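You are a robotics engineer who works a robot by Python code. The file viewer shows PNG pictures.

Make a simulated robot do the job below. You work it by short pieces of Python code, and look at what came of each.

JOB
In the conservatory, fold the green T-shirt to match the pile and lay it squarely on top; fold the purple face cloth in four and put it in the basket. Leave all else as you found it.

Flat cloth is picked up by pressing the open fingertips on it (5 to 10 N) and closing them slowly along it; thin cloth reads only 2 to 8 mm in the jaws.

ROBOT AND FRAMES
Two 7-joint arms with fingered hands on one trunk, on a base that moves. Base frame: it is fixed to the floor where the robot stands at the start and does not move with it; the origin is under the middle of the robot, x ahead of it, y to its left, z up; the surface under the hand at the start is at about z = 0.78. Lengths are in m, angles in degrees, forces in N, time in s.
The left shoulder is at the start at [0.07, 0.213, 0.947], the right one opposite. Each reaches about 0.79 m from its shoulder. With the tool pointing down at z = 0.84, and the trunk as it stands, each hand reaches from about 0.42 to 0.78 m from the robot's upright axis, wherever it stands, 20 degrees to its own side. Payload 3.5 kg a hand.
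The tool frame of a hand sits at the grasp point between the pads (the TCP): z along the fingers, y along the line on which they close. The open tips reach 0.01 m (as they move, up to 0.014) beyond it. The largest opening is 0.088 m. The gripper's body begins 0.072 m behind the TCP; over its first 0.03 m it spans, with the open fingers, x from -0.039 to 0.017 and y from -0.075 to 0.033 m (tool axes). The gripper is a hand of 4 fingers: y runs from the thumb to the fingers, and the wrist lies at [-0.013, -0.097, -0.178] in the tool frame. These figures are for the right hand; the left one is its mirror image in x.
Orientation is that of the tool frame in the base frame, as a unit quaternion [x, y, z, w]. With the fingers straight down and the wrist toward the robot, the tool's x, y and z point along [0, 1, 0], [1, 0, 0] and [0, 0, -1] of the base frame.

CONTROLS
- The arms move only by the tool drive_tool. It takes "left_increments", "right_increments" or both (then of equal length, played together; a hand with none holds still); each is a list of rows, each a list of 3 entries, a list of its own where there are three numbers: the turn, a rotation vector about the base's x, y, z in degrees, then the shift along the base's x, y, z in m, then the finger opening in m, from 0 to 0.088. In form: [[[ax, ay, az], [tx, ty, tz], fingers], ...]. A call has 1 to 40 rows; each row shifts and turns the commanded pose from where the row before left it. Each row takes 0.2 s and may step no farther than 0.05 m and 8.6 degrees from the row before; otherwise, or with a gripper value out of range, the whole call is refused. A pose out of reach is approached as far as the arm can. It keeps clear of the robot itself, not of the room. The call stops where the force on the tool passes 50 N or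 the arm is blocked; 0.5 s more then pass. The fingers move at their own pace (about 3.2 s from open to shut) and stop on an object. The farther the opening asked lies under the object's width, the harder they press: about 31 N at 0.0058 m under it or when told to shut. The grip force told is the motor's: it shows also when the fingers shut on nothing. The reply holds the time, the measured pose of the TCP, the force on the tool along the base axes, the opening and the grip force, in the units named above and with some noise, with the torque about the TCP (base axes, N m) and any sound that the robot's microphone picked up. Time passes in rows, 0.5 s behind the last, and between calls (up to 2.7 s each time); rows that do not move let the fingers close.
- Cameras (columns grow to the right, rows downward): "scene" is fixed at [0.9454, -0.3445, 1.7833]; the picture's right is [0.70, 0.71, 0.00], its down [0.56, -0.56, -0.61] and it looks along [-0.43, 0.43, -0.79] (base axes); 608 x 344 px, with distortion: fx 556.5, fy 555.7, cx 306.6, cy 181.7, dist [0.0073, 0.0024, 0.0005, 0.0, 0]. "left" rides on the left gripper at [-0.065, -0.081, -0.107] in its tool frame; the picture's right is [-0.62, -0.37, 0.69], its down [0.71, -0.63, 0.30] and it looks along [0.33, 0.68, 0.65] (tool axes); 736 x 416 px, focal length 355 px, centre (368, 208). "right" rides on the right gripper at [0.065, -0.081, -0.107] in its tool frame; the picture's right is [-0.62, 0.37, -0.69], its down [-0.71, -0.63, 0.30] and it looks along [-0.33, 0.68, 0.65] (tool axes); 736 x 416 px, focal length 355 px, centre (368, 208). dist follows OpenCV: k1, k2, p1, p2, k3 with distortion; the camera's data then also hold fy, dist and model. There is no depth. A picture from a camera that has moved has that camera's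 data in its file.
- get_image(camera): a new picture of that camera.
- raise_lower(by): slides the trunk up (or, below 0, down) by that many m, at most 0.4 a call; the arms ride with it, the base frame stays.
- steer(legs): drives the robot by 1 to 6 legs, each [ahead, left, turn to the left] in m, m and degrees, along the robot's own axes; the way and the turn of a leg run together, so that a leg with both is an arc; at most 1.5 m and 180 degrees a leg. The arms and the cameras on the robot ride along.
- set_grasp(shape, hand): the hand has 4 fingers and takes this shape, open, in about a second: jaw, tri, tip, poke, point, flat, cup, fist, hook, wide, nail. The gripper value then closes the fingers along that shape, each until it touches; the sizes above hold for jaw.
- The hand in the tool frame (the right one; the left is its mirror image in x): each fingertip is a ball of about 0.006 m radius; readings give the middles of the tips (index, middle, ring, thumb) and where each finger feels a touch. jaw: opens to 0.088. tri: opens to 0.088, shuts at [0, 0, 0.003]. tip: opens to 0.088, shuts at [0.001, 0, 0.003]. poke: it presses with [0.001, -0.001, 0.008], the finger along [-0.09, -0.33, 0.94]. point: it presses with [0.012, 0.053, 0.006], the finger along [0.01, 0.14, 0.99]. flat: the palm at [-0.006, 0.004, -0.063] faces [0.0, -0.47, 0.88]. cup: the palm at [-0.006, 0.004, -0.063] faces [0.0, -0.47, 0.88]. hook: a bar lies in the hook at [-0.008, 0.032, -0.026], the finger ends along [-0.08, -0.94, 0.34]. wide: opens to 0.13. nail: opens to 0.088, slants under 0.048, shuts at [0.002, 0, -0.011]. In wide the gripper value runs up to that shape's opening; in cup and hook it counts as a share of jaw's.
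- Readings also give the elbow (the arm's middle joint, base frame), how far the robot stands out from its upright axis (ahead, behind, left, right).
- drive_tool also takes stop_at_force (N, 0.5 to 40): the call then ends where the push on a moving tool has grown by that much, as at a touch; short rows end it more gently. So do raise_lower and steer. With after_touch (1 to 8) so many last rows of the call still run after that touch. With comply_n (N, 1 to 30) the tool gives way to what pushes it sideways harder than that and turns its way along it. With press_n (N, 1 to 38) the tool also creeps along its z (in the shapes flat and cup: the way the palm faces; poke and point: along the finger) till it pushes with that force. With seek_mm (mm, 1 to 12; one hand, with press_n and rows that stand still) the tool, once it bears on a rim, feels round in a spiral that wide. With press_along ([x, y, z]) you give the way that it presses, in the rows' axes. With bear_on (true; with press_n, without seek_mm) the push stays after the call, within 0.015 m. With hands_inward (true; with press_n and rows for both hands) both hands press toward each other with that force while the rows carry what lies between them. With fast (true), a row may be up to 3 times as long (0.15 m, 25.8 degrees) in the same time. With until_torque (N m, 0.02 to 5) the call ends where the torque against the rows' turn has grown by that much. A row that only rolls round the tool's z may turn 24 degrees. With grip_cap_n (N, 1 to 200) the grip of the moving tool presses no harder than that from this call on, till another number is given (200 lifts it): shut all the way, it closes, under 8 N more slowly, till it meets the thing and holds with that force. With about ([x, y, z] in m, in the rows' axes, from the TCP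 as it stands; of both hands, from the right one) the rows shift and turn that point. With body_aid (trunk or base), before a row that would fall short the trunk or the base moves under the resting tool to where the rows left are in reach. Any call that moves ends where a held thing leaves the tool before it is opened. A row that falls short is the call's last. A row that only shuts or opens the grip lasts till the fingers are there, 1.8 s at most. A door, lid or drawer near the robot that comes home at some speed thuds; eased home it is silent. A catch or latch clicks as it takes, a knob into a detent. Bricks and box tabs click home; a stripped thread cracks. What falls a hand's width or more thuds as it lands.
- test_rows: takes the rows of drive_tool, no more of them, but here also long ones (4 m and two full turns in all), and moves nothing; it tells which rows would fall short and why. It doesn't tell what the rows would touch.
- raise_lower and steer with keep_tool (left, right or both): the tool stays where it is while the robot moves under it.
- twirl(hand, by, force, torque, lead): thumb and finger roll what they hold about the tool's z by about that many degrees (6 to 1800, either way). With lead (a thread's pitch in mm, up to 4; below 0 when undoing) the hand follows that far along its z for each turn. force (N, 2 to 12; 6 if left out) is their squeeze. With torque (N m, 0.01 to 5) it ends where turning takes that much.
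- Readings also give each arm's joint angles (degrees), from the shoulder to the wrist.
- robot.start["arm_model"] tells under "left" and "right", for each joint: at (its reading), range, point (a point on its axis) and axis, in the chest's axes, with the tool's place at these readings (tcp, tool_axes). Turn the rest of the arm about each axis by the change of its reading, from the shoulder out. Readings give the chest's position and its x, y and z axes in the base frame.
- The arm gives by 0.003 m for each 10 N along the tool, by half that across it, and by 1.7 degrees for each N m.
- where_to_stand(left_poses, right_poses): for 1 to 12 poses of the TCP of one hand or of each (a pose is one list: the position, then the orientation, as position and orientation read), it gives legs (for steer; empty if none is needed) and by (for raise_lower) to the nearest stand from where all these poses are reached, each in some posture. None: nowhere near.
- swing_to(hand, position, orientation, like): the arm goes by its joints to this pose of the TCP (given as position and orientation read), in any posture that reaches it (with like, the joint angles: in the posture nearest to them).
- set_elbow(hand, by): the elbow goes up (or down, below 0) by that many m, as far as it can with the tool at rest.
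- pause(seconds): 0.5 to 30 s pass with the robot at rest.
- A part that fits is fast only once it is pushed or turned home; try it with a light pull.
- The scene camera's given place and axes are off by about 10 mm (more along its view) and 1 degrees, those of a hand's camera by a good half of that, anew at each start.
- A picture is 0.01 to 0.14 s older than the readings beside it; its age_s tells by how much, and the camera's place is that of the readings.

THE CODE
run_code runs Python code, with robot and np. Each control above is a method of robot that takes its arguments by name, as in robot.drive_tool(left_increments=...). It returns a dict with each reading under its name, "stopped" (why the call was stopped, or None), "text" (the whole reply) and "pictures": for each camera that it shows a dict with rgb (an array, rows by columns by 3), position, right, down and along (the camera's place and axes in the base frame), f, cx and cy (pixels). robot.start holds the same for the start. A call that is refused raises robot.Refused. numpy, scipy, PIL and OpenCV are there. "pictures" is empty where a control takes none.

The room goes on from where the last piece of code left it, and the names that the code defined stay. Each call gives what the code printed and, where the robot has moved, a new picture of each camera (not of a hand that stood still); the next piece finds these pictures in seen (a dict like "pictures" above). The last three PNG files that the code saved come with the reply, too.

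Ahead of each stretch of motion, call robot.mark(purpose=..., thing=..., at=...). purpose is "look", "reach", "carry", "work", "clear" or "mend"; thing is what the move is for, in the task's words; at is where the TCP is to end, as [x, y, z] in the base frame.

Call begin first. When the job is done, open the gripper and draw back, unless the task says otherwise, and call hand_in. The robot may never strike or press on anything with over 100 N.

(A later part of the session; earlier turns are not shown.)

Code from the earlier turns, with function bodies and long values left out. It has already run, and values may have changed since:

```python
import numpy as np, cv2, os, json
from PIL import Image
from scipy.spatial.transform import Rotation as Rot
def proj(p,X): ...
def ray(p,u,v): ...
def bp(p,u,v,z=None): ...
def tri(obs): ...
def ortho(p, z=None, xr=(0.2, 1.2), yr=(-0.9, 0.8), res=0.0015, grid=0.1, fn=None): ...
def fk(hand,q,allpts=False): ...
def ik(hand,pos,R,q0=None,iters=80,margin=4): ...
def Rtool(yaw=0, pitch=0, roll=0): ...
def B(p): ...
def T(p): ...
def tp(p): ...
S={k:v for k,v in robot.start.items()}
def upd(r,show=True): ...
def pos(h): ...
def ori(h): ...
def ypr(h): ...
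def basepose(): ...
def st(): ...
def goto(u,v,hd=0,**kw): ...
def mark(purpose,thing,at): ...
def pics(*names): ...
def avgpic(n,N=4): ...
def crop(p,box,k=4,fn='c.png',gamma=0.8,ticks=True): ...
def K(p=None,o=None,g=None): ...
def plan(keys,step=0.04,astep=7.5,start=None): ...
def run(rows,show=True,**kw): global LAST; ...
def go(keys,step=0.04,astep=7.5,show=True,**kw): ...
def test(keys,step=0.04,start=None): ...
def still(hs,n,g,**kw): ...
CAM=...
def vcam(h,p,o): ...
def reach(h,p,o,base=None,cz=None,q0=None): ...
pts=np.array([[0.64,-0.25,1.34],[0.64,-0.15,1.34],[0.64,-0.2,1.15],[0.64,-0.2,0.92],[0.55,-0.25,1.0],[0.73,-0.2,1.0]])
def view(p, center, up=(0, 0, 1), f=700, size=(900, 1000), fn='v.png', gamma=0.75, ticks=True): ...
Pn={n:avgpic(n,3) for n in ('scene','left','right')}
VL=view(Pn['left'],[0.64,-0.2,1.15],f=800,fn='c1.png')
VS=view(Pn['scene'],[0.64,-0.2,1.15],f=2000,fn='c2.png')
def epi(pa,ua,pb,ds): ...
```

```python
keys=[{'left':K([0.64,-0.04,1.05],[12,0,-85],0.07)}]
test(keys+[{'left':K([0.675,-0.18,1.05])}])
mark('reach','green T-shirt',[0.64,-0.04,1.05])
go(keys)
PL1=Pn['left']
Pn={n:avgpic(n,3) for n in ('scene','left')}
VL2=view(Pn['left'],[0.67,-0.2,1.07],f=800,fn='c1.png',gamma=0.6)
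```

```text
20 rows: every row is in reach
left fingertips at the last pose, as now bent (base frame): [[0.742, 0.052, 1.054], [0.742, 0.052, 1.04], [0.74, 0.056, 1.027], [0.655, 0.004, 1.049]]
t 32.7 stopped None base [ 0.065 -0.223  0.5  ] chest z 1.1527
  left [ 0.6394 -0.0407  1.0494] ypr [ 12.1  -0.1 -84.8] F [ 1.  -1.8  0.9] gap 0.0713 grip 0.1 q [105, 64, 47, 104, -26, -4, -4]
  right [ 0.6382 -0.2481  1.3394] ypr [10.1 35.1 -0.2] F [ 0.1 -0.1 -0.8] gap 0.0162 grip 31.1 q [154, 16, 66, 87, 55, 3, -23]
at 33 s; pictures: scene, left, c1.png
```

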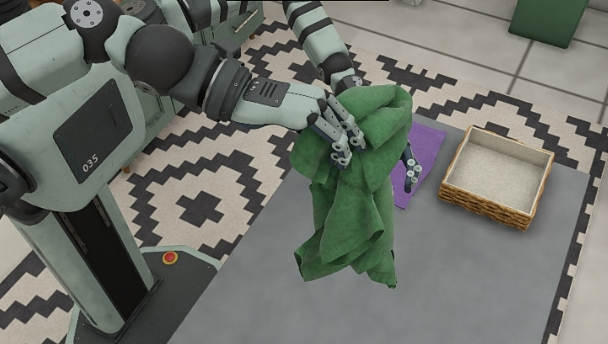

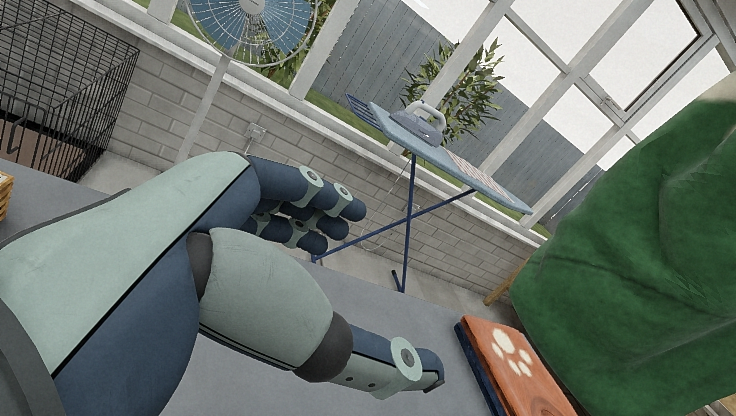

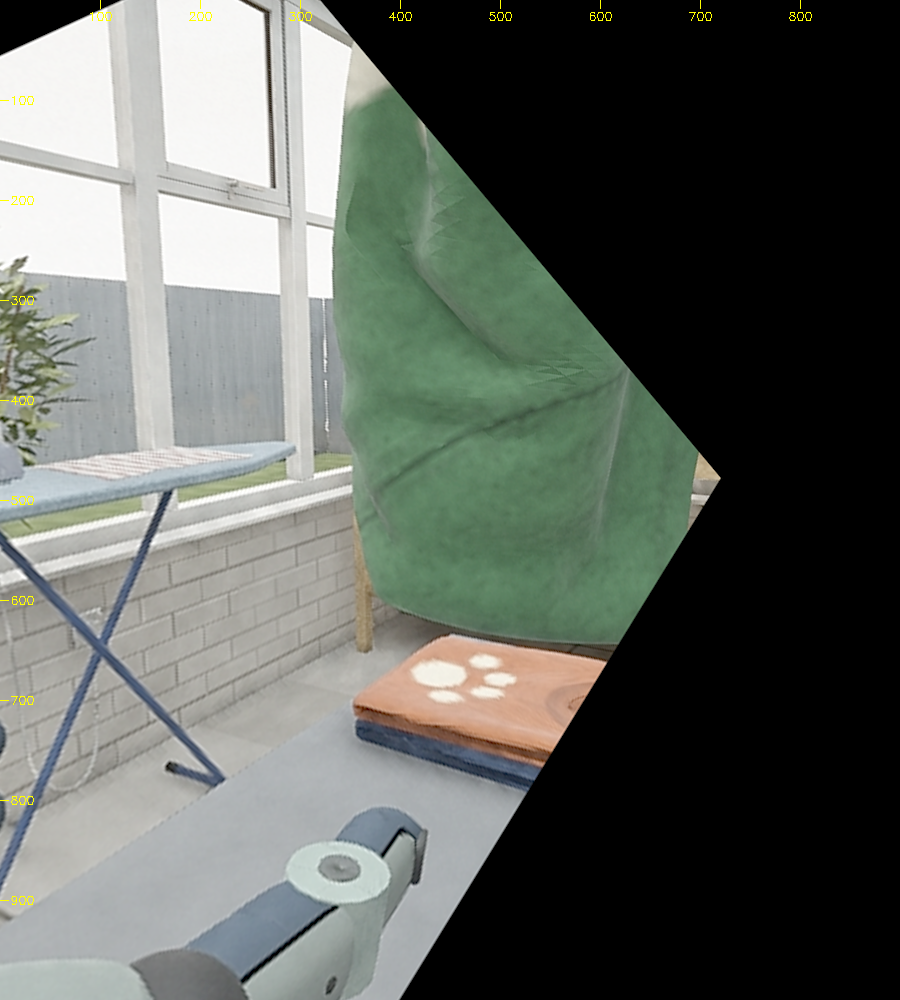

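```python
V1=view(PL1,[0.67,-0.18,1.08],f=2400,fn='c1.png',gamma=0.5)
V2=view(Pn['left'],[0.67,-0.18,1.08],f=1500,fn='c2.png',gamma=0.5)
print(VL['position'],VL2['position'])
for nm,a,b in [('corner',(357,712),(378,598)),('seam',(356,615),(375,492)),('armpit',(525,533),(628,373)),('wrinkle',(376,490),(415,255)),('print',(351,410),(347,110))]:
    X,e=tri([(VL,*a),(VL2,*b)]);print(nm,X.round(3),np.round(e,4),proj(VS,X)[0].round())
```

```text
[0.37260445 0.11053407 1.0947    ] [0.53851492 0.04104005 1.124     ]
corner [ 0.683 -0.175  1.041] [0.0018 0.0018] [563. 630.]
seam [ 0.666 -0.154  1.086] [0.0065 0.0065] [546. 521.]
armpit [ 0.61  -0.219  1.123] [0.0096 0.0096] [363. 553.]
wrinkle [ 0.666 -0.171  1.152] [0.0025 0.0025] [538. 460.]
print [ 0.699 -0.184  1.201] [0.0036 0.0036] [617. 435.]
at 33 s; pictures: c1.png, c2.png
```

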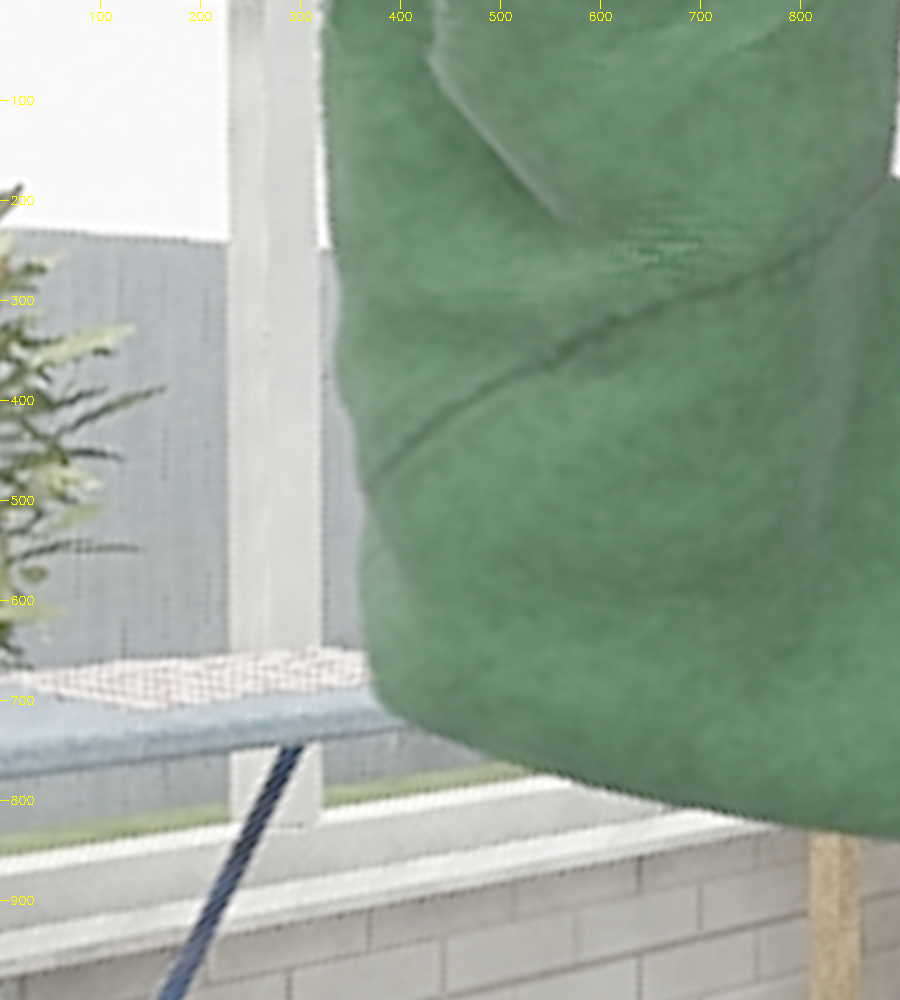

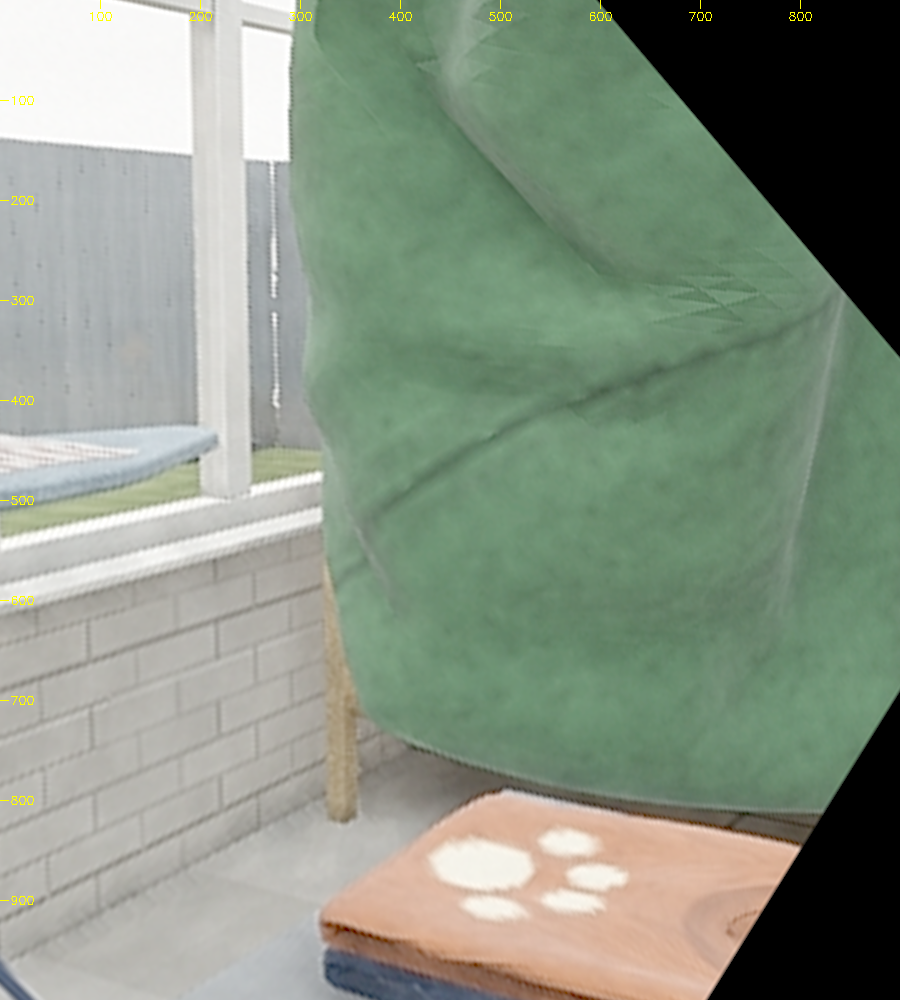

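```python
mark('reach','green T-shirt',[0.688,-0.198,1.06])
go([{'left':K([0.675,-0.12,1.058],[10,0,-88],0.088),'n':3},{'left':K([0.688,-0.198,1.06],[8,0,-90]),'n':4}])
Pa=pics('left','scene')
still(['left'],2,0.0)
Image.fromarray(Pa['left']['rgb']).save('c1.png')
```

```text
t 35.3 stopped None base [ 0.065 -0.223  0.5  ] chest z 1.1523
  left [ 0.6882 -0.198   1.0605] ypr [  8.2   0.2 -89.8] F [ 0.7 -2.2  0.4] gap 0.0811 grip 0.0 q [95, 38, 57, 92, -30, 8, 3]
  right [ 0.6376 -0.2487  1.3394] ypr [ 9.9 34.8  0.2] F [-0.2 -0.2 -1. ] gap 0.0162 grip 31.1 q [154, 16, 66, 87, 55, 3, -23]
t 40.2 stopped None base [ 0.065 -0.223  0.5  ] chest z 1.1523
  left [ 0.6882 -0.1968  1.0596] ypr [  7.7   0.3 -89.8] F [ 1.  -2.1  0.6] gap 0.0 grip 31.3 q [95, 38, 57, 91, -30, 8, 3]
  right [ 0.6378 -0.2488  1.3393] ypr [ 9.8 34.8  0.4] F [ 0.1 -0.3 -1. ] gap 0.0162 grip 30.6 q [154, 16, 66, 87, 55, 3, -23]
at 40 s; pictures: scene, left, c1.png
```

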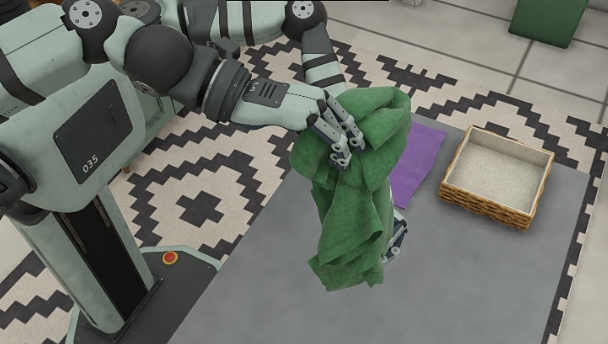

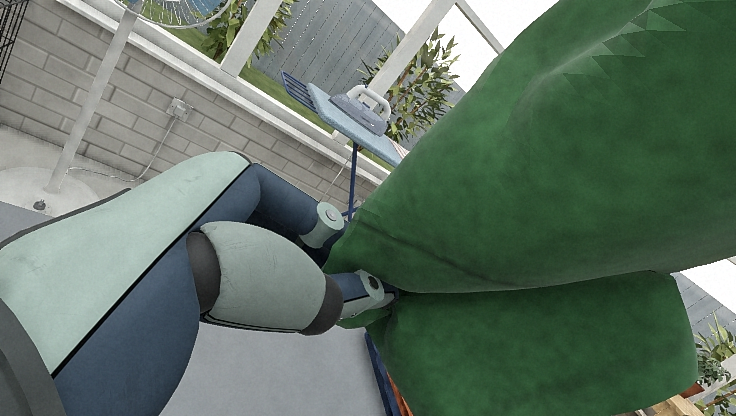

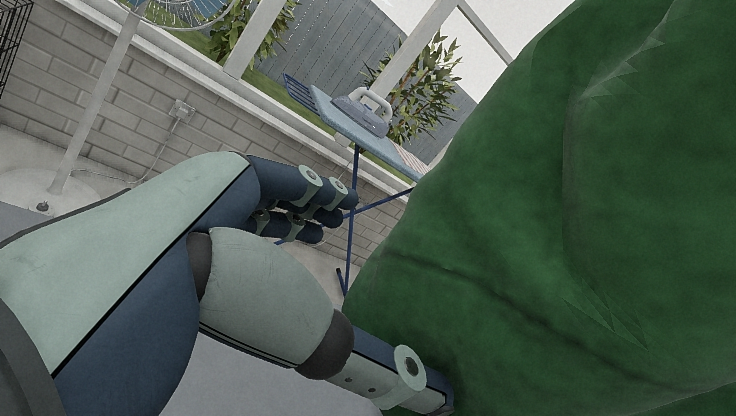

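```python
print(LAST['text'])
Pn={n:avgpic(n,2) for n in ('left',)}
crop(Pn['left'],(260,170,500,380),4,'c1.png',gamma=0.55)
```

```text
t: 40.2
left_position: [0.7156, 0.018, 1.0596]
left_orientation: [0.382, 0.597, -0.377, 0.597]
left_force: [1.6, -1.7, 0.6]
left_mean force: [1.46, -1.6, 0.55]
left_torque: [0.02, 0.04, 0.05]
left_finger_gap: 0.0
left_finger_force: 31.3
left_shape: jaw
left_fingertips: [[-0.0059, 0.0018, 0.0029], [0.0087, 0.0, 0.0037], [0.0228, -0.0012, 0.0008], [0.0027, -0.0057, 0.0026]]
left_joint angles: [95.2, 37.6, 56.7, 91.2, -29.9, 7.5, 3.0]
left_elbow: [0.313, 0.2601, 1.1529]
right_position: [0.683, -0.0467, 1.3393]
right_orientation: [0.496, 0.815, 0.257, 0.153]
right_force: [0.2, -0.2, -1.0]
right_mean force: [0.1, -0.21, -0.88]
right_torque: [-0.01, 0.0, 0.05]
right_finger_gap: 0.0162
right_finger_force: 30.6
right_shape: jaw
right_fingertips: [[0.0033, 0.0282, 0.0058], [-0.0096, -0.0026, 0.0019], [-0.0225, 0.0152, 0.0015], [0.0073, 0.0133, -0.0065]]
right_joint angles: [154.3, 16.1, 66.0, 86.8, 54.9, 2.7, -22.6]
right_elbow: [0.4039, -0.386, 1.4029]
left joints allow a turn about the tool's z of: [60.0, -130.0]
trunk travel left (down, up): [-0.709, 0.131]
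robot x, y, heading: [0.1283, -0.193, 17.9]
stands out: [0.66, 0.26, 0.45, 0.34]
chest position: [0.1284, -0.1918, 1.1523]
chest axes: [[0.9517, 0.3069, -0.0035], [-0.3069, 0.9518, -0.0005], [0.0031, 0.0016, 1.0]]
at 41 s; pictures: c1.png
```

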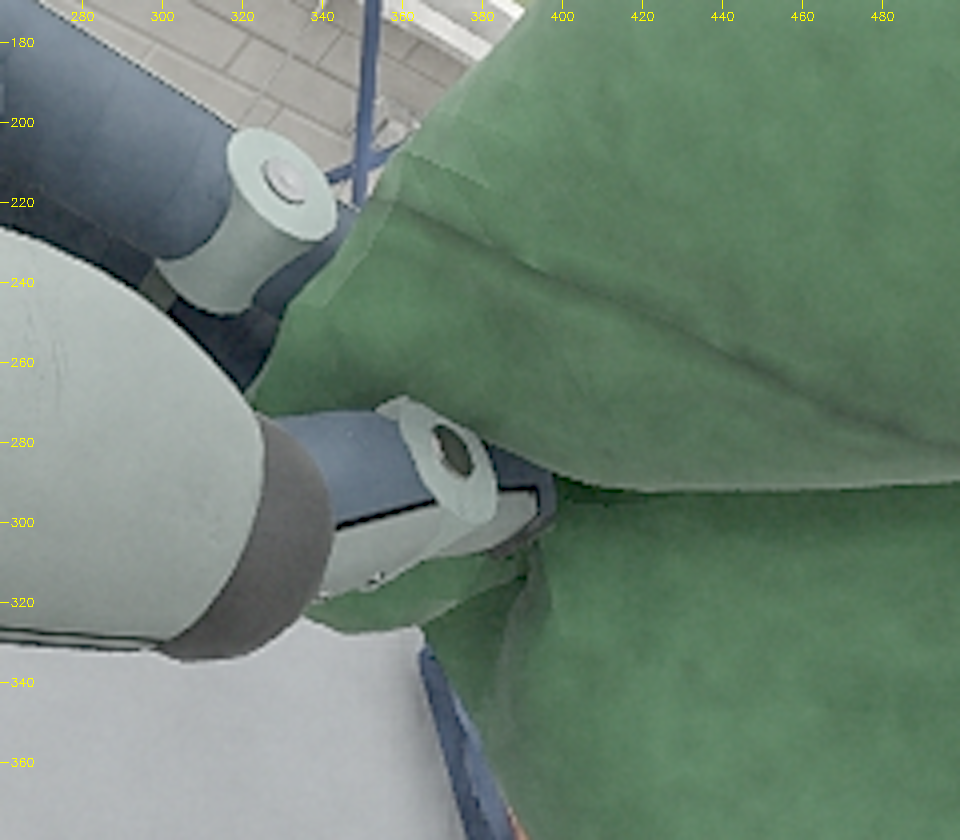

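```python
for p,o in [([0.58,-0.15,1.36],[-90,20,0]),([0.58,-0.15,1.36],[-90,35,0]),([0.58,-0.15,1.36],[-70,30,0]),([0.55,-0.15,1.36],[-80,30,10]),([0.55,-0.15,1.36],[-100,30,0])]:
    q,e=reach('left',p,o);print(p,o,round(e,4),q.round())
pts=np.array([[0.58,-0.15,1.34],[0.62,-0.2,1.1],[0.6,-0.2,0.85],[0.72,-0.2,1.05],[0.48,-0.2,1.05]])
for p,o in [([0.6,-0.48,1.1],[70,55,0]),([0.62,-0.48,1.1],[75,50,0]),([0.58,-0.48,1.1],[65,50,0])]:
    q,e=reach('right',p,o);print(p,o,round(e,4),q.round(),proj(vcam('right',p,o),pts)[0].round().tolist())
k1=[{'left':K([0.63,-0.15,1.2],[-35,20,-50]),'right':K([0.64,-0.39,1.25],[25,30,0])}]
k2=[{'left':K([0.58,-0.15,1.36],[-85,30,0]),'right':K([0.6,-0.48,1.1],[68,52,0])}]
test(k1+k2)
```

```text
[0.58, -0.15, 1.36] [-90, 20, 0] 0.0 [131.  15.  63.  30. -25. -95. -36.]
[0.58, -0.15, 1.36] [-90, 35, 0] 0.0002 [129.  26.  65.  46. -35. -79. -31.]
[0.58, -0.15, 1.36] [-70, 30, 0] 0.0001 [150.  31.  47.  70. -11. -57. -42.]
[0.55, -0.15, 1.36] [-80, 30, 10] 0.0001 [155.  35.  46.  79. -11. -54. -50.]
[0.55, -0.15, 1.36] [-100, 30, 0] 0.0002 [125.  22.  75.  40. -36. -93. -29.]
[0.6, -0.48, 1.1] [70, 55, 0] 0.0 [106.  70.  56.  82. -33. -56. -73.] [[348.0, -14.0], [227.0, 152.0], [-9.0, 323.0], [255.0, 240.0], [48.0, 62.0]]
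[0.62, -0.48, 1.1] [75, 50, 0] 0.0 [102.  63.  64.  71. -28. -65. -72.] [[372.0, -27.0], [248.0, 140.0], [33.0, 297.0], [275.0, 230.0], [80.0, 53.0]]
[0.58, -0.48, 1.1] [65, 50, 0] 0.0001 [121.  77.  49.  95. -13. -48. -85.] [[366.0, -43.0], [241.0, 133.0], [23.0, 292.0], [266.0, 218.0], [64.0, 44.0]]
16 rows: every row is in reach
left fingertips at the last pose, as now bent (base frame): [[0.594, 0.025, 1.359], [0.607, 0.032, 1.358], [0.619, 0.039, 1.359], [0.599, 0.034, 1.355]]
right fingertips at the last pose, as now bent (base frame): [[0.716, -0.257, 1.119], [0.726, -0.28, 1.097], [0.741, -0.271, 1.112], [0.709, -0.275, 1.114]]
at 41 s; pictures: scene
```

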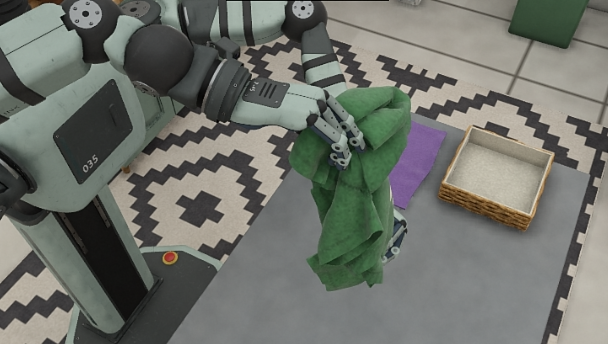

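```python
mark('work','green T-shirt',[0.62,-0.15,1.25])
go([{'left':K([0.62,-0.14,1.26],[-55,25,-30]),'right':K([0.64,-0.39,1.18],[25,25,0])}],step=0.035,astep=7)
```

```text
t 44.7 stopped None base [ 0.065 -0.223  0.5  ] chest z 1.1523
  left [ 0.6204 -0.1408  1.2602] ypr [-54.7  25.2 -30.6] F [ 0.8 -1.  -0.7] gap 0.0 grip 30.8 q [131, 32, 48, 64, -25, -61, -21]
  right [ 0.6406 -0.3914  1.1802] ypr [25.  25.1 -0.2] F [ 0.   0.1 -0.3] gap 0.016 grip 31.3 q [145, 50, 56, 107, 37, 0, -51]
at 45 s; pictures: scene, right, left
```

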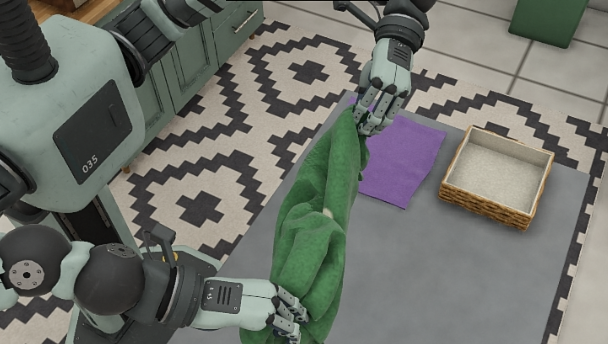

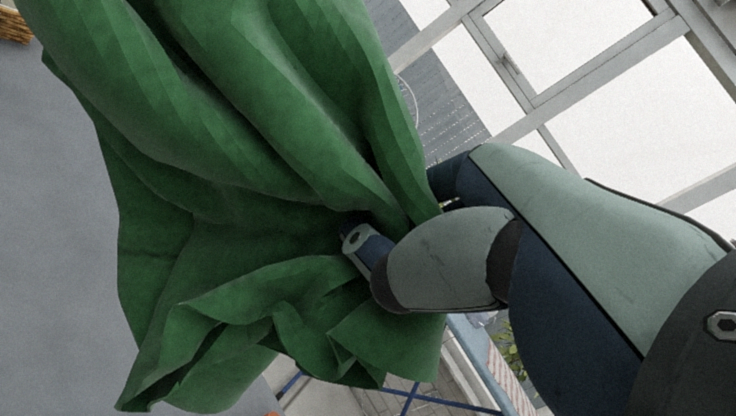

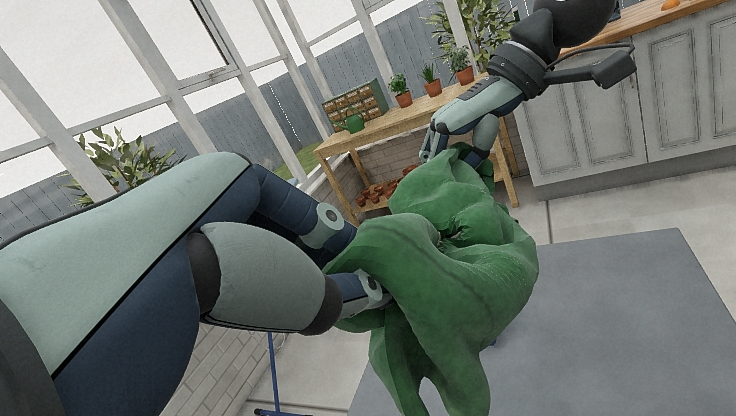

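```python
mark('work','green T-shirt',[0.58,-0.13,1.37])
still(['right'],1,0.07,show=False)
go([{'left':K([0.60,-0.13,1.31],[-68,28,-15]),'right':K([0.63,-0.45,1.19],[35,25,0],0.088)},
    {'left':K([0.58,-0.13,1.37],[-85,30,0]),'right':K([0.62,-0.49,1.1],[70,50,0])}],step=0.035,astep=7)
upd(robot.pause(seconds=1.0),False)
Pn={n:avgpic(n,3) for n in ('scene','left','right')}
VR=view(Pn['right'],[0.6,-0.17,1.08],f=700,fn='c1.png',gamma=0.6)
VS=view(Pn['scene'],[0.6,-0.17,1.12],f=2000,fn='c2.png',gamma=0.9)
```

```text
t 49.3 stopped None base [ 0.065 -0.223  0.5  ] chest z 1.153
  left [ 0.5812 -0.1306  1.37  ] ypr [-85.1  29.9   0.1] F [ 0.7 -0.3 -0.4] gap 0.0 grip 30.8 q [135, 27, 58, 48, -32, -79, -32]
  right [ 0.6203 -0.4902  1.0994] ypr [70.1 50.2 -0.1] F [-0.2 -0.3  0.3] gap 0.0881 grip 0.1 q [103, 68, 65, 77, -19, -60, -80]
at 51 s; pictures: scene, right, left, c1.png, c2.png
```

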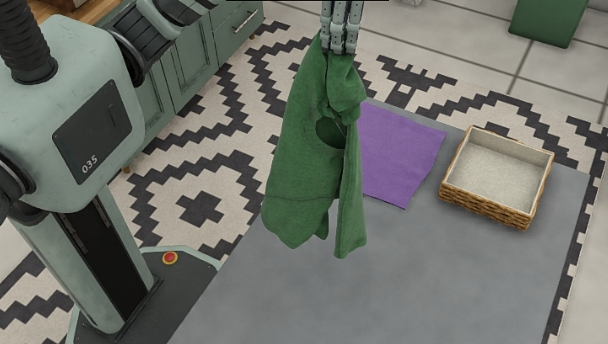

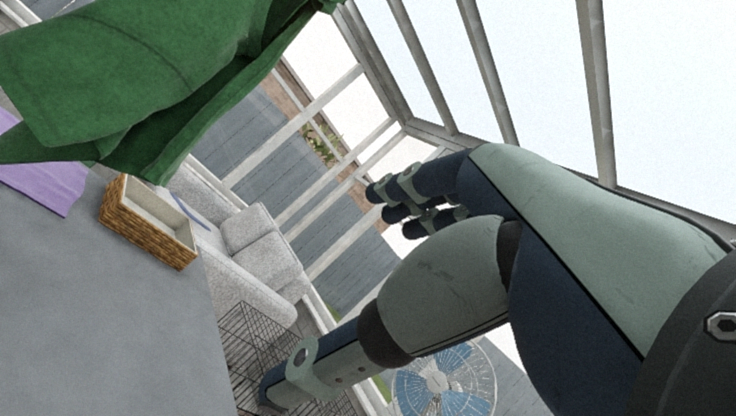

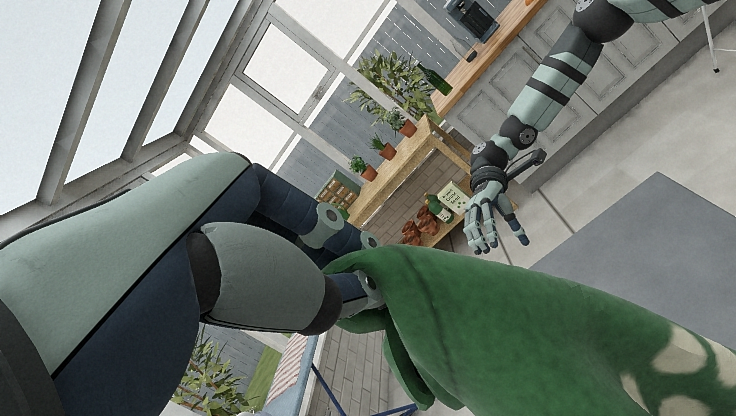

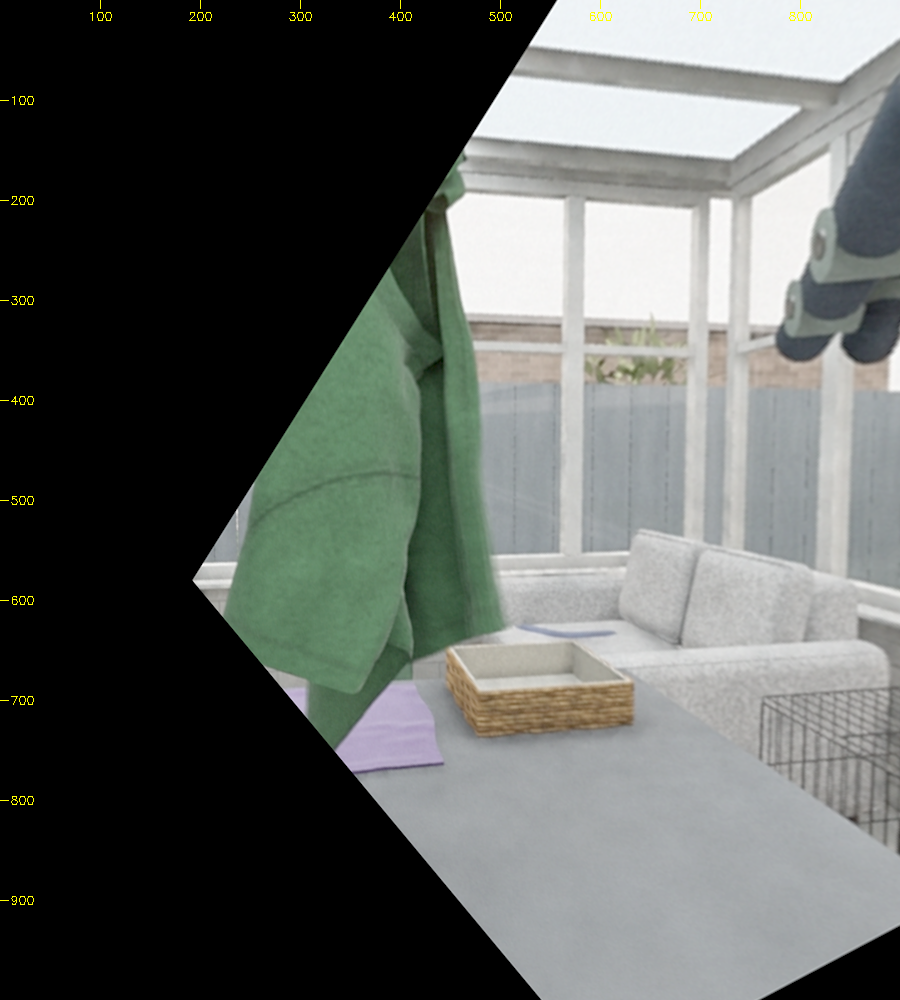

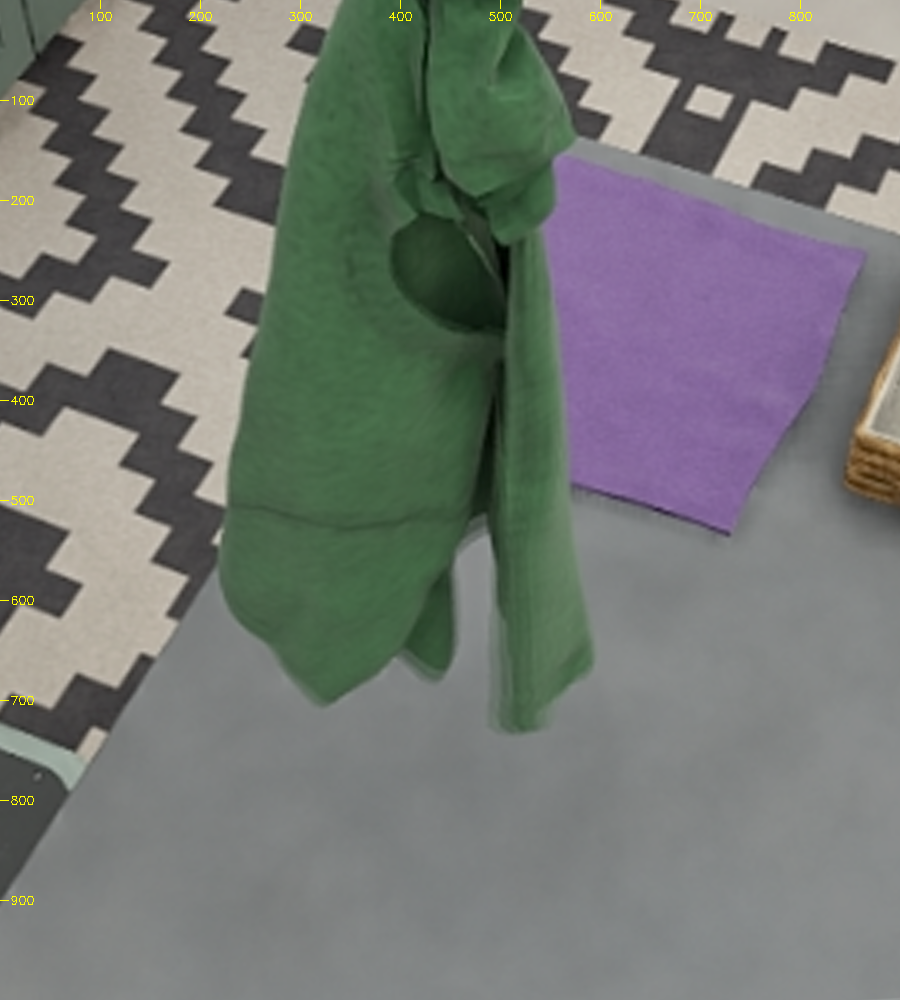

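```python
Pn={n:avgpic(n,3) for n in ('scene','right')}
VR=view(Pn['right'],[0.58,-0.2,1.1],f=1200,fn='c1.png',gamma=0.7)
VS=view(Pn['scene'],[0.58,-0.2,1.1],f=3000,fn='c2.png',gamma=0.8)
```

```text
at 54 s; pictures: c1.png, c2.png
```

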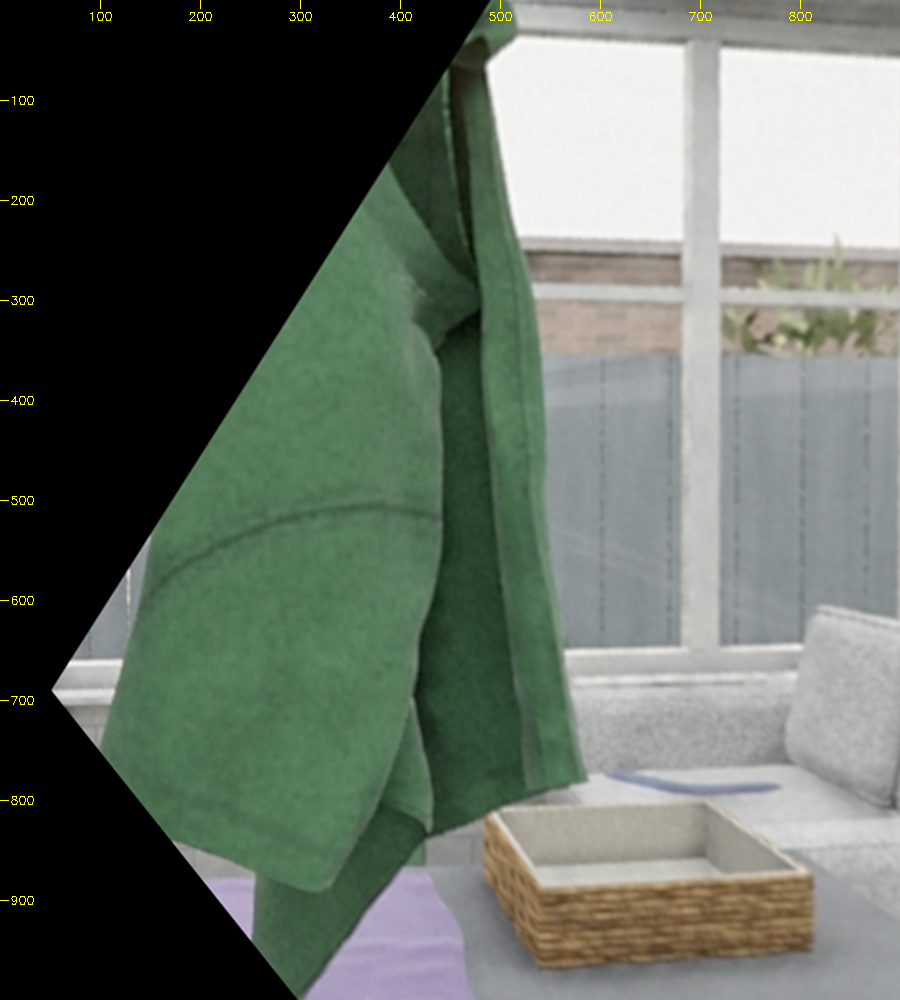

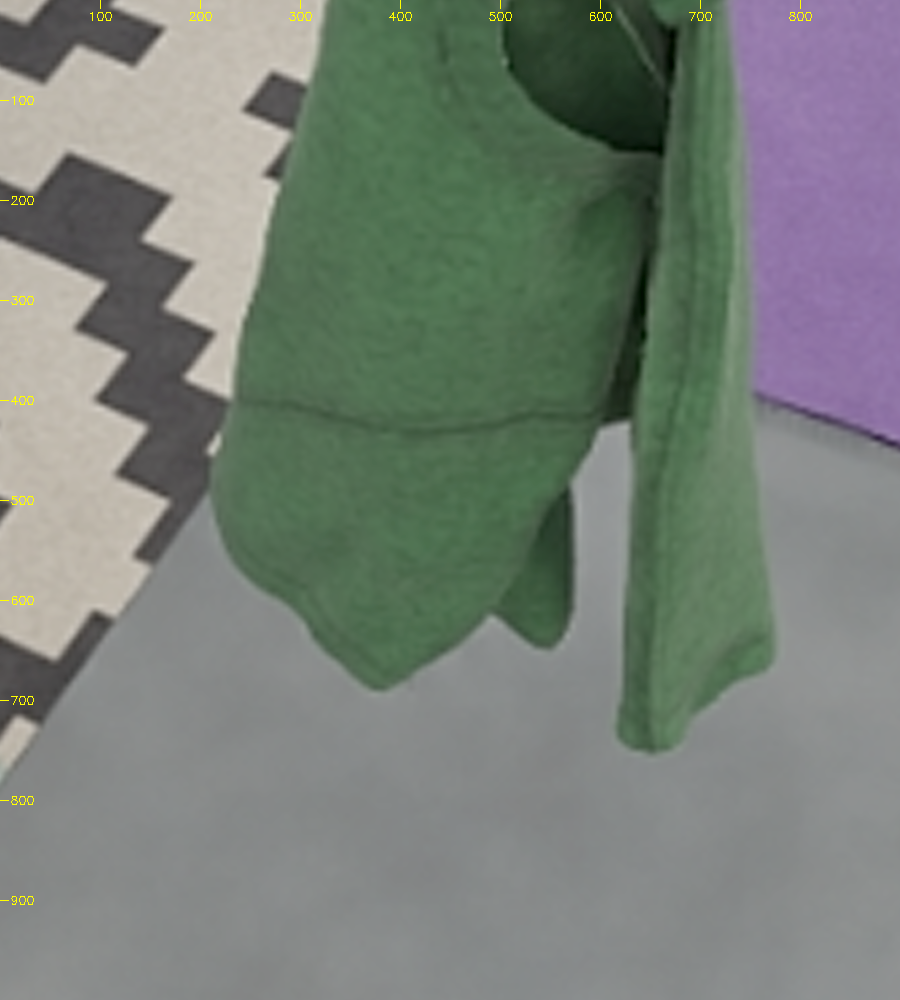

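```python
for nm,a,b in [('shoulder2',(441,517),(600,413)),('seam left',(143,605),(236,402)),('cuff top',(325,890),(383,690)),('neck',(478,300),(662,165)),('hemcorner?',(585,780),(772,662)),('hemcorner2',(528,787),(640,750)),('x',(432,830),(555,648))]:
    X,e=tri([(VR,*a),(VS,*b)]);print(nm,X.round(3),np.round(e,4))
for a in [(370,507),(280,520),(200,560)]:
    print(a);print(epi(VR,a,VS,np.arange(0.33,0.48,0.02)))
print(VR['position'])
```

```text
shoulder2 [ 0.593 -0.144  1.09 ] [0.0074 0.0074]
seam left [ 0.486 -0.174  1.061] [0.0081 0.0081]
cuff top [ 0.545 -0.191  0.966] [0.007 0.007]
neck [ 0.604 -0.126  1.178] [0.0002 0.0002]
hemcorner? [ 0.653 -0.133  0.984] [0.0074 0.0074]
hemcorner2 [ 0.625 -0.182  0.992] [0.0146 0.0146]
x [ 0.588 -0.155  0.974] [0.0075 0.0075]
(370, 507)
[[  0.547  -0.266   1.099 225.    632.   ]
 [  0.549  -0.246   1.099 269.    581.   ]
 [  0.551  -0.226   1.098 312.    531.   ]
 [  0.553  -0.206   1.098 353.    481.   ]
 [  0.555  -0.186   1.097 394.    434.   ]
 [  0.557  -0.166   1.097 434.    387.   ]
 [  0.559  -0.146   1.097 473.    341.   ]
 [  0.561  -0.126   1.096 511.    296.   ]]
(280, 520)
[[  0.522  -0.264   1.095 151.    599.   ]
 [  0.523  -0.244   1.095 191.    546.   ]
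 [  0.523  -0.224   1.094 230.    495.   ]
 [  0.524  -0.204   1.094 267.    446.   ]
 [  0.524  -0.184   1.093 304.    397.   ]
 [  0.525  -0.164   1.093 340.    350.   ]
 [  0.525  -0.144   1.092 375.    303.   ]
 [  0.526  -0.124   1.091 409.    258.   ]]
(200, 560)
[[  0.501  -0.265   1.085  87.    590.   ]
 [  0.5    -0.245   1.084 123.    539.   ]
 [  0.499  -0.225   1.082 158.    488.   ]
 [  0.499  -0.205   1.081 192.    439.   ]
 [  0.498  -0.185   1.08  225.    391.   ]
 [  0.497  -0.165   1.079 258.    345.   ]
 [  0.496  -0.145   1.077 289.    299.   ]
 [  0.496  -0.125   1.076 320.    255.   ]]
[ 0.51332624 -0.5937765   1.105     ]
at 54 s; pictures: none, as the robot has not moved
```

```python
keys=[{'right':K([0.56,-0.28,1.095],[5,0,88],0.08)}]
test(keys+[{'right':K([0.555,-0.13,1.095])}])
mark('reach','green T-shirt',[0.56,-0.28,1.095])
go(keys)
VRa=VR
Pn={n:avgpic(n,3) for n in ('scene','right')}
VR=view(Pn['right'],[0.58,-0.16,1.1],f=900,fn='c1.png',gamma=0.7)
VS=view(Pn['scene'],[0.58,-0.2,1.1],f=3000,fn='c2.png',gamma=0.8)
```

```text
21 rows: every row is in reach
right fingertips at the last pose, as now bent (base frame): [[0.612, 0.063, 1.102], [0.613, 0.064, 1.087], [0.614, 0.06, 1.073], [0.52, 0.023, 1.096]]
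t 57.8 stopped None base [ 0.065 -0.223  0.5  ] chest z 1.1517
  left [ 0.5814 -0.1304  1.3694] ypr [-85.1  29.9   0.1] F [ 0.8 -0.6 -0.5] gap 0.0 grip 30.1 q [135, 27, 58, 48, -32, -79, -32]
  right [ 0.5604 -0.2787  1.0958] ypr [ 5.1  0.3 88. ] F [-0.3 -0.5  0.9] gap 0.0797 grip 0.1 q [94, 64, 71, 119, -13, -4, -8]
at 58 s; pictures: scene, right, c1.png, c2.png
```

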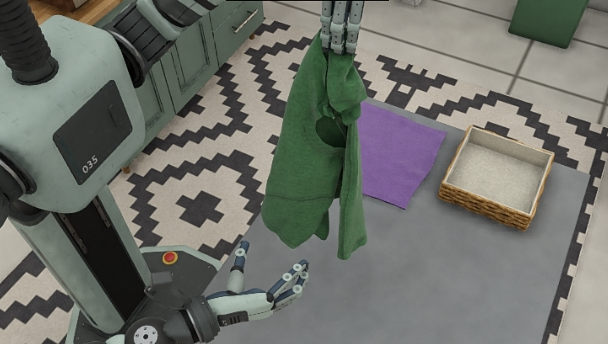

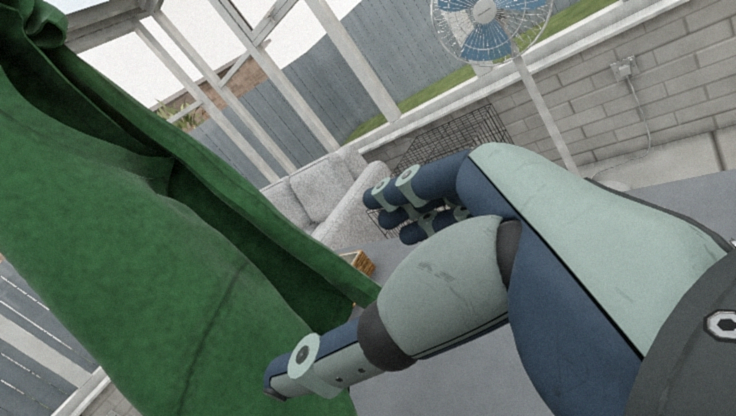

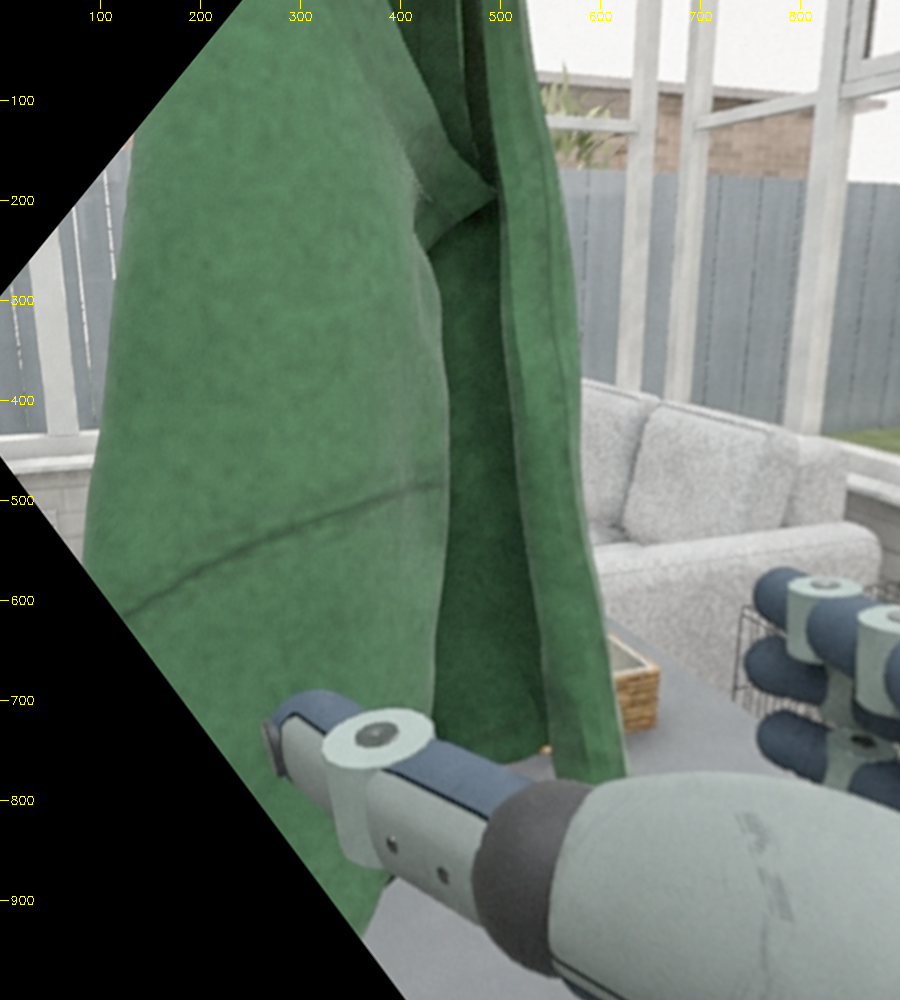

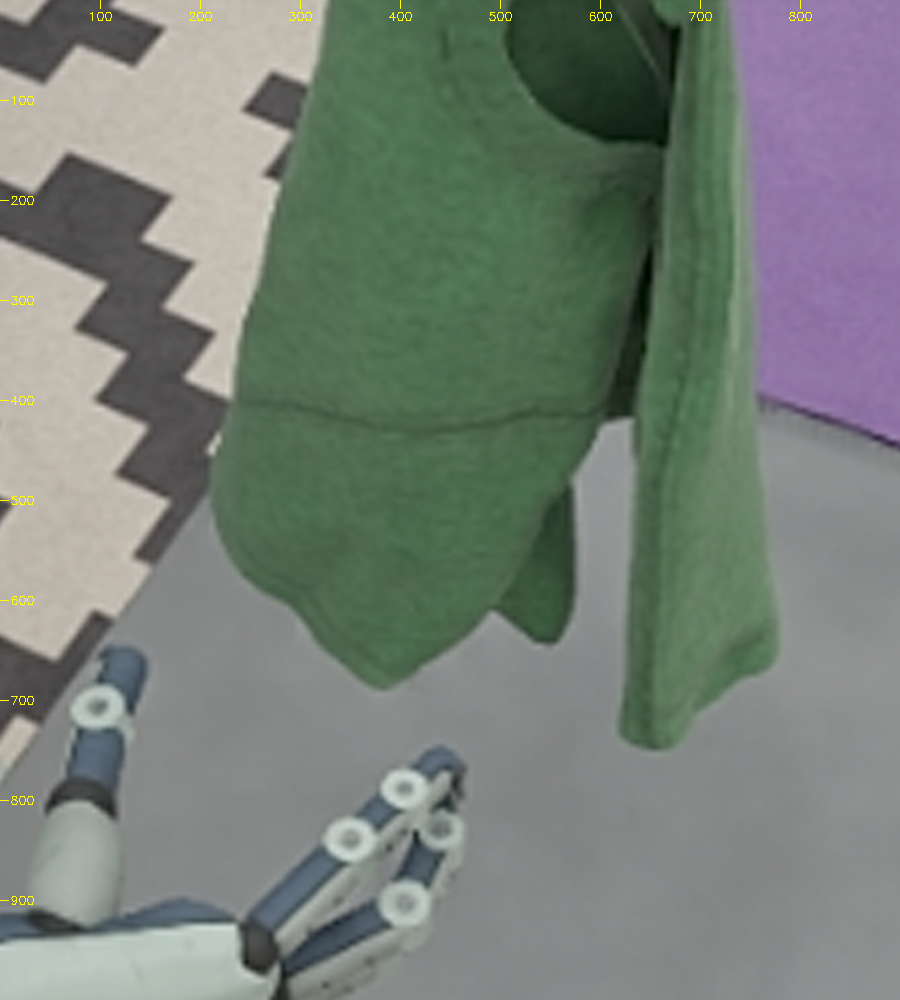

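```python
def tips(h): return pos(h)+np.array(S[h+'_fingertips'])@ori(h).T
tp_=tips('right');print(tp_.round(3),proj(VS,tp_)[0].round(),proj(VR,tp_)[0].round())
off=np.array([122,668])-proj(VS,tp_[3])[0];print(off, np.array([442,765])-proj(VS,tp_[0])[0])
for nm,a,b,c in [('shoulder2',(441,517),(448,483),(600,413)),('neck',(478,300),(497,195),(665,160))]:
    print(nm,tri([(VRa,*a),(VR,*b)]),tri([(VRa,*a),(VR,*b),(VS,*(np.array(c)-off))]))
for b in [(515,480),(582,480),(448,483),(380,497),(300,525),(200,572)]:
    e=epi(VR,b,VS,np.arange(0.2,0.34,0.02));e[:,3:]+=off.round();print(b);print(e)
```

```text
[[ 0.606 -0.272  1.101]
 [ 0.606 -0.271  1.087]
 [ 0.606 -0.275  1.073]
 [ 0.514 -0.281  1.096]] [[410. 737.]
 [410. 762.]
 [405. 798.]
 [ 92. 634.]] [[811. 622.]
 [800. 695.]
 [809. 767.]
 [334. 778.]]
[30.32760825 33.99342791] [31.83417716 28.48705772]
shoulder2 (array([ 0.59091442, -0.12597305,  1.09435969]), [0.0028113025505361834, 0.0028113025505359882]) (array([ 0.58733382, -0.14228627,  1.09580306]), [0.003183660884942416, 0.004551001550508923, 0.0023642784139391404])
neck (array([ 0.6030754 , -0.13603096,  1.18068433]), [0.004088364891908995, 0.0040883648919089076]) (array([ 0.60205206, -0.12712831,  1.18368602]), [0.005765486269417949, 0.006143790811249397, 0.008344849820981123])
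(515, 480)
[[  0.574  -0.215   1.118 433.    526.   ]
 [  0.582  -0.197   1.114 491.    501.   ]
 [  0.591  -0.18    1.109 549.    477.   ]
 [  0.599  -0.162   1.105 604.    453.   ]
 [  0.608  -0.145   1.1   659.    430.   ]
 [  0.616  -0.127   1.096 712.    407.   ]
 [  0.625  -0.11    1.091 764.    385.   ]
 [  0.634  -0.092   1.086 814.    363.   ]]
(582, 480)
[[  0.586  -0.222   1.119 463.    563.   ]
 [  0.596  -0.205   1.114 525.    541.   ]
 [  0.606  -0.188   1.11  585.    520.   ]
 [  0.616  -0.171   1.105 644.    498.   ]
 [  0.626  -0.155   1.101 702.    478.   ]
 [  0.636  -0.138   1.096 758.    458.   ]
 [  0.646  -0.121   1.092 814.    438.   ]
 [  0.656  -0.104   1.087 867.    419.   ]]
(448, 483)
[[  0.56   -0.209   1.118 399.    493.   ]
 [  0.567  -0.191   1.113 454.    465.   ]
 [  0.574  -0.173   1.108 508.    438.   ]
 [  0.581  -0.155   1.104 560.    412.   ]
 [  0.589  -0.137   1.099 611.    386.   ]
 [  0.596  -0.119   1.094 661.    361.   ]
 [  0.603  -0.101   1.09  709.    337.   ]
 [  0.61   -0.082   1.085 757.    313.   ]]
(380, 497)
[[  0.545  -0.205   1.115 361.    467.   ]
 [  0.551  -0.186   1.11  412.    437.   ]
 [  0.557  -0.168   1.105 462.    409.   ]
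 [  0.563  -0.149   1.1   510.    381.   ]
 [  0.568  -0.131   1.095 557.    353.   ]
 [  0.574  -0.112   1.09  603.    327.   ]
 [  0.58   -0.094   1.085 648.    301.   ]
 [  0.586  -0.075   1.08  692.    276.   ]]
(300, 525)
[[  0.528  -0.202   1.109 312.    446.   ]
 [  0.532  -0.183   1.104 358.    415.   ]
 [  0.536  -0.164   1.098 403.    385.   ]
 [  0.54   -0.145   1.093 447.    356.   ]
 [  0.544  -0.126   1.087 490.    328.   ]
 [  0.548  -0.107   1.082 531.    300.   ]
 [  0.552  -0.089   1.077 571.    274.   ]
 [  0.556  -0.07    1.071 610.    248.   ]]
(200, 572)
[[  0.506  -0.201   1.101 248.    432.   ]
 [  0.508  -0.182   1.095 288.    401.   ]
 [  0.51   -0.163   1.088 327.    370.   ]
 [  0.512  -0.144   1.082 365.    340.   ]
 [  0.513  -0.125   1.076 402.    312.   ]
 [  0.515  -0.106   1.07  437.    284.   ]
 [  0.517  -0.087   1.063 472.    257.   ]
 [  0.519  -0.068   1.057 505.    231.   ]]
at 58 s; pictures: none, as the robot has not moved
```

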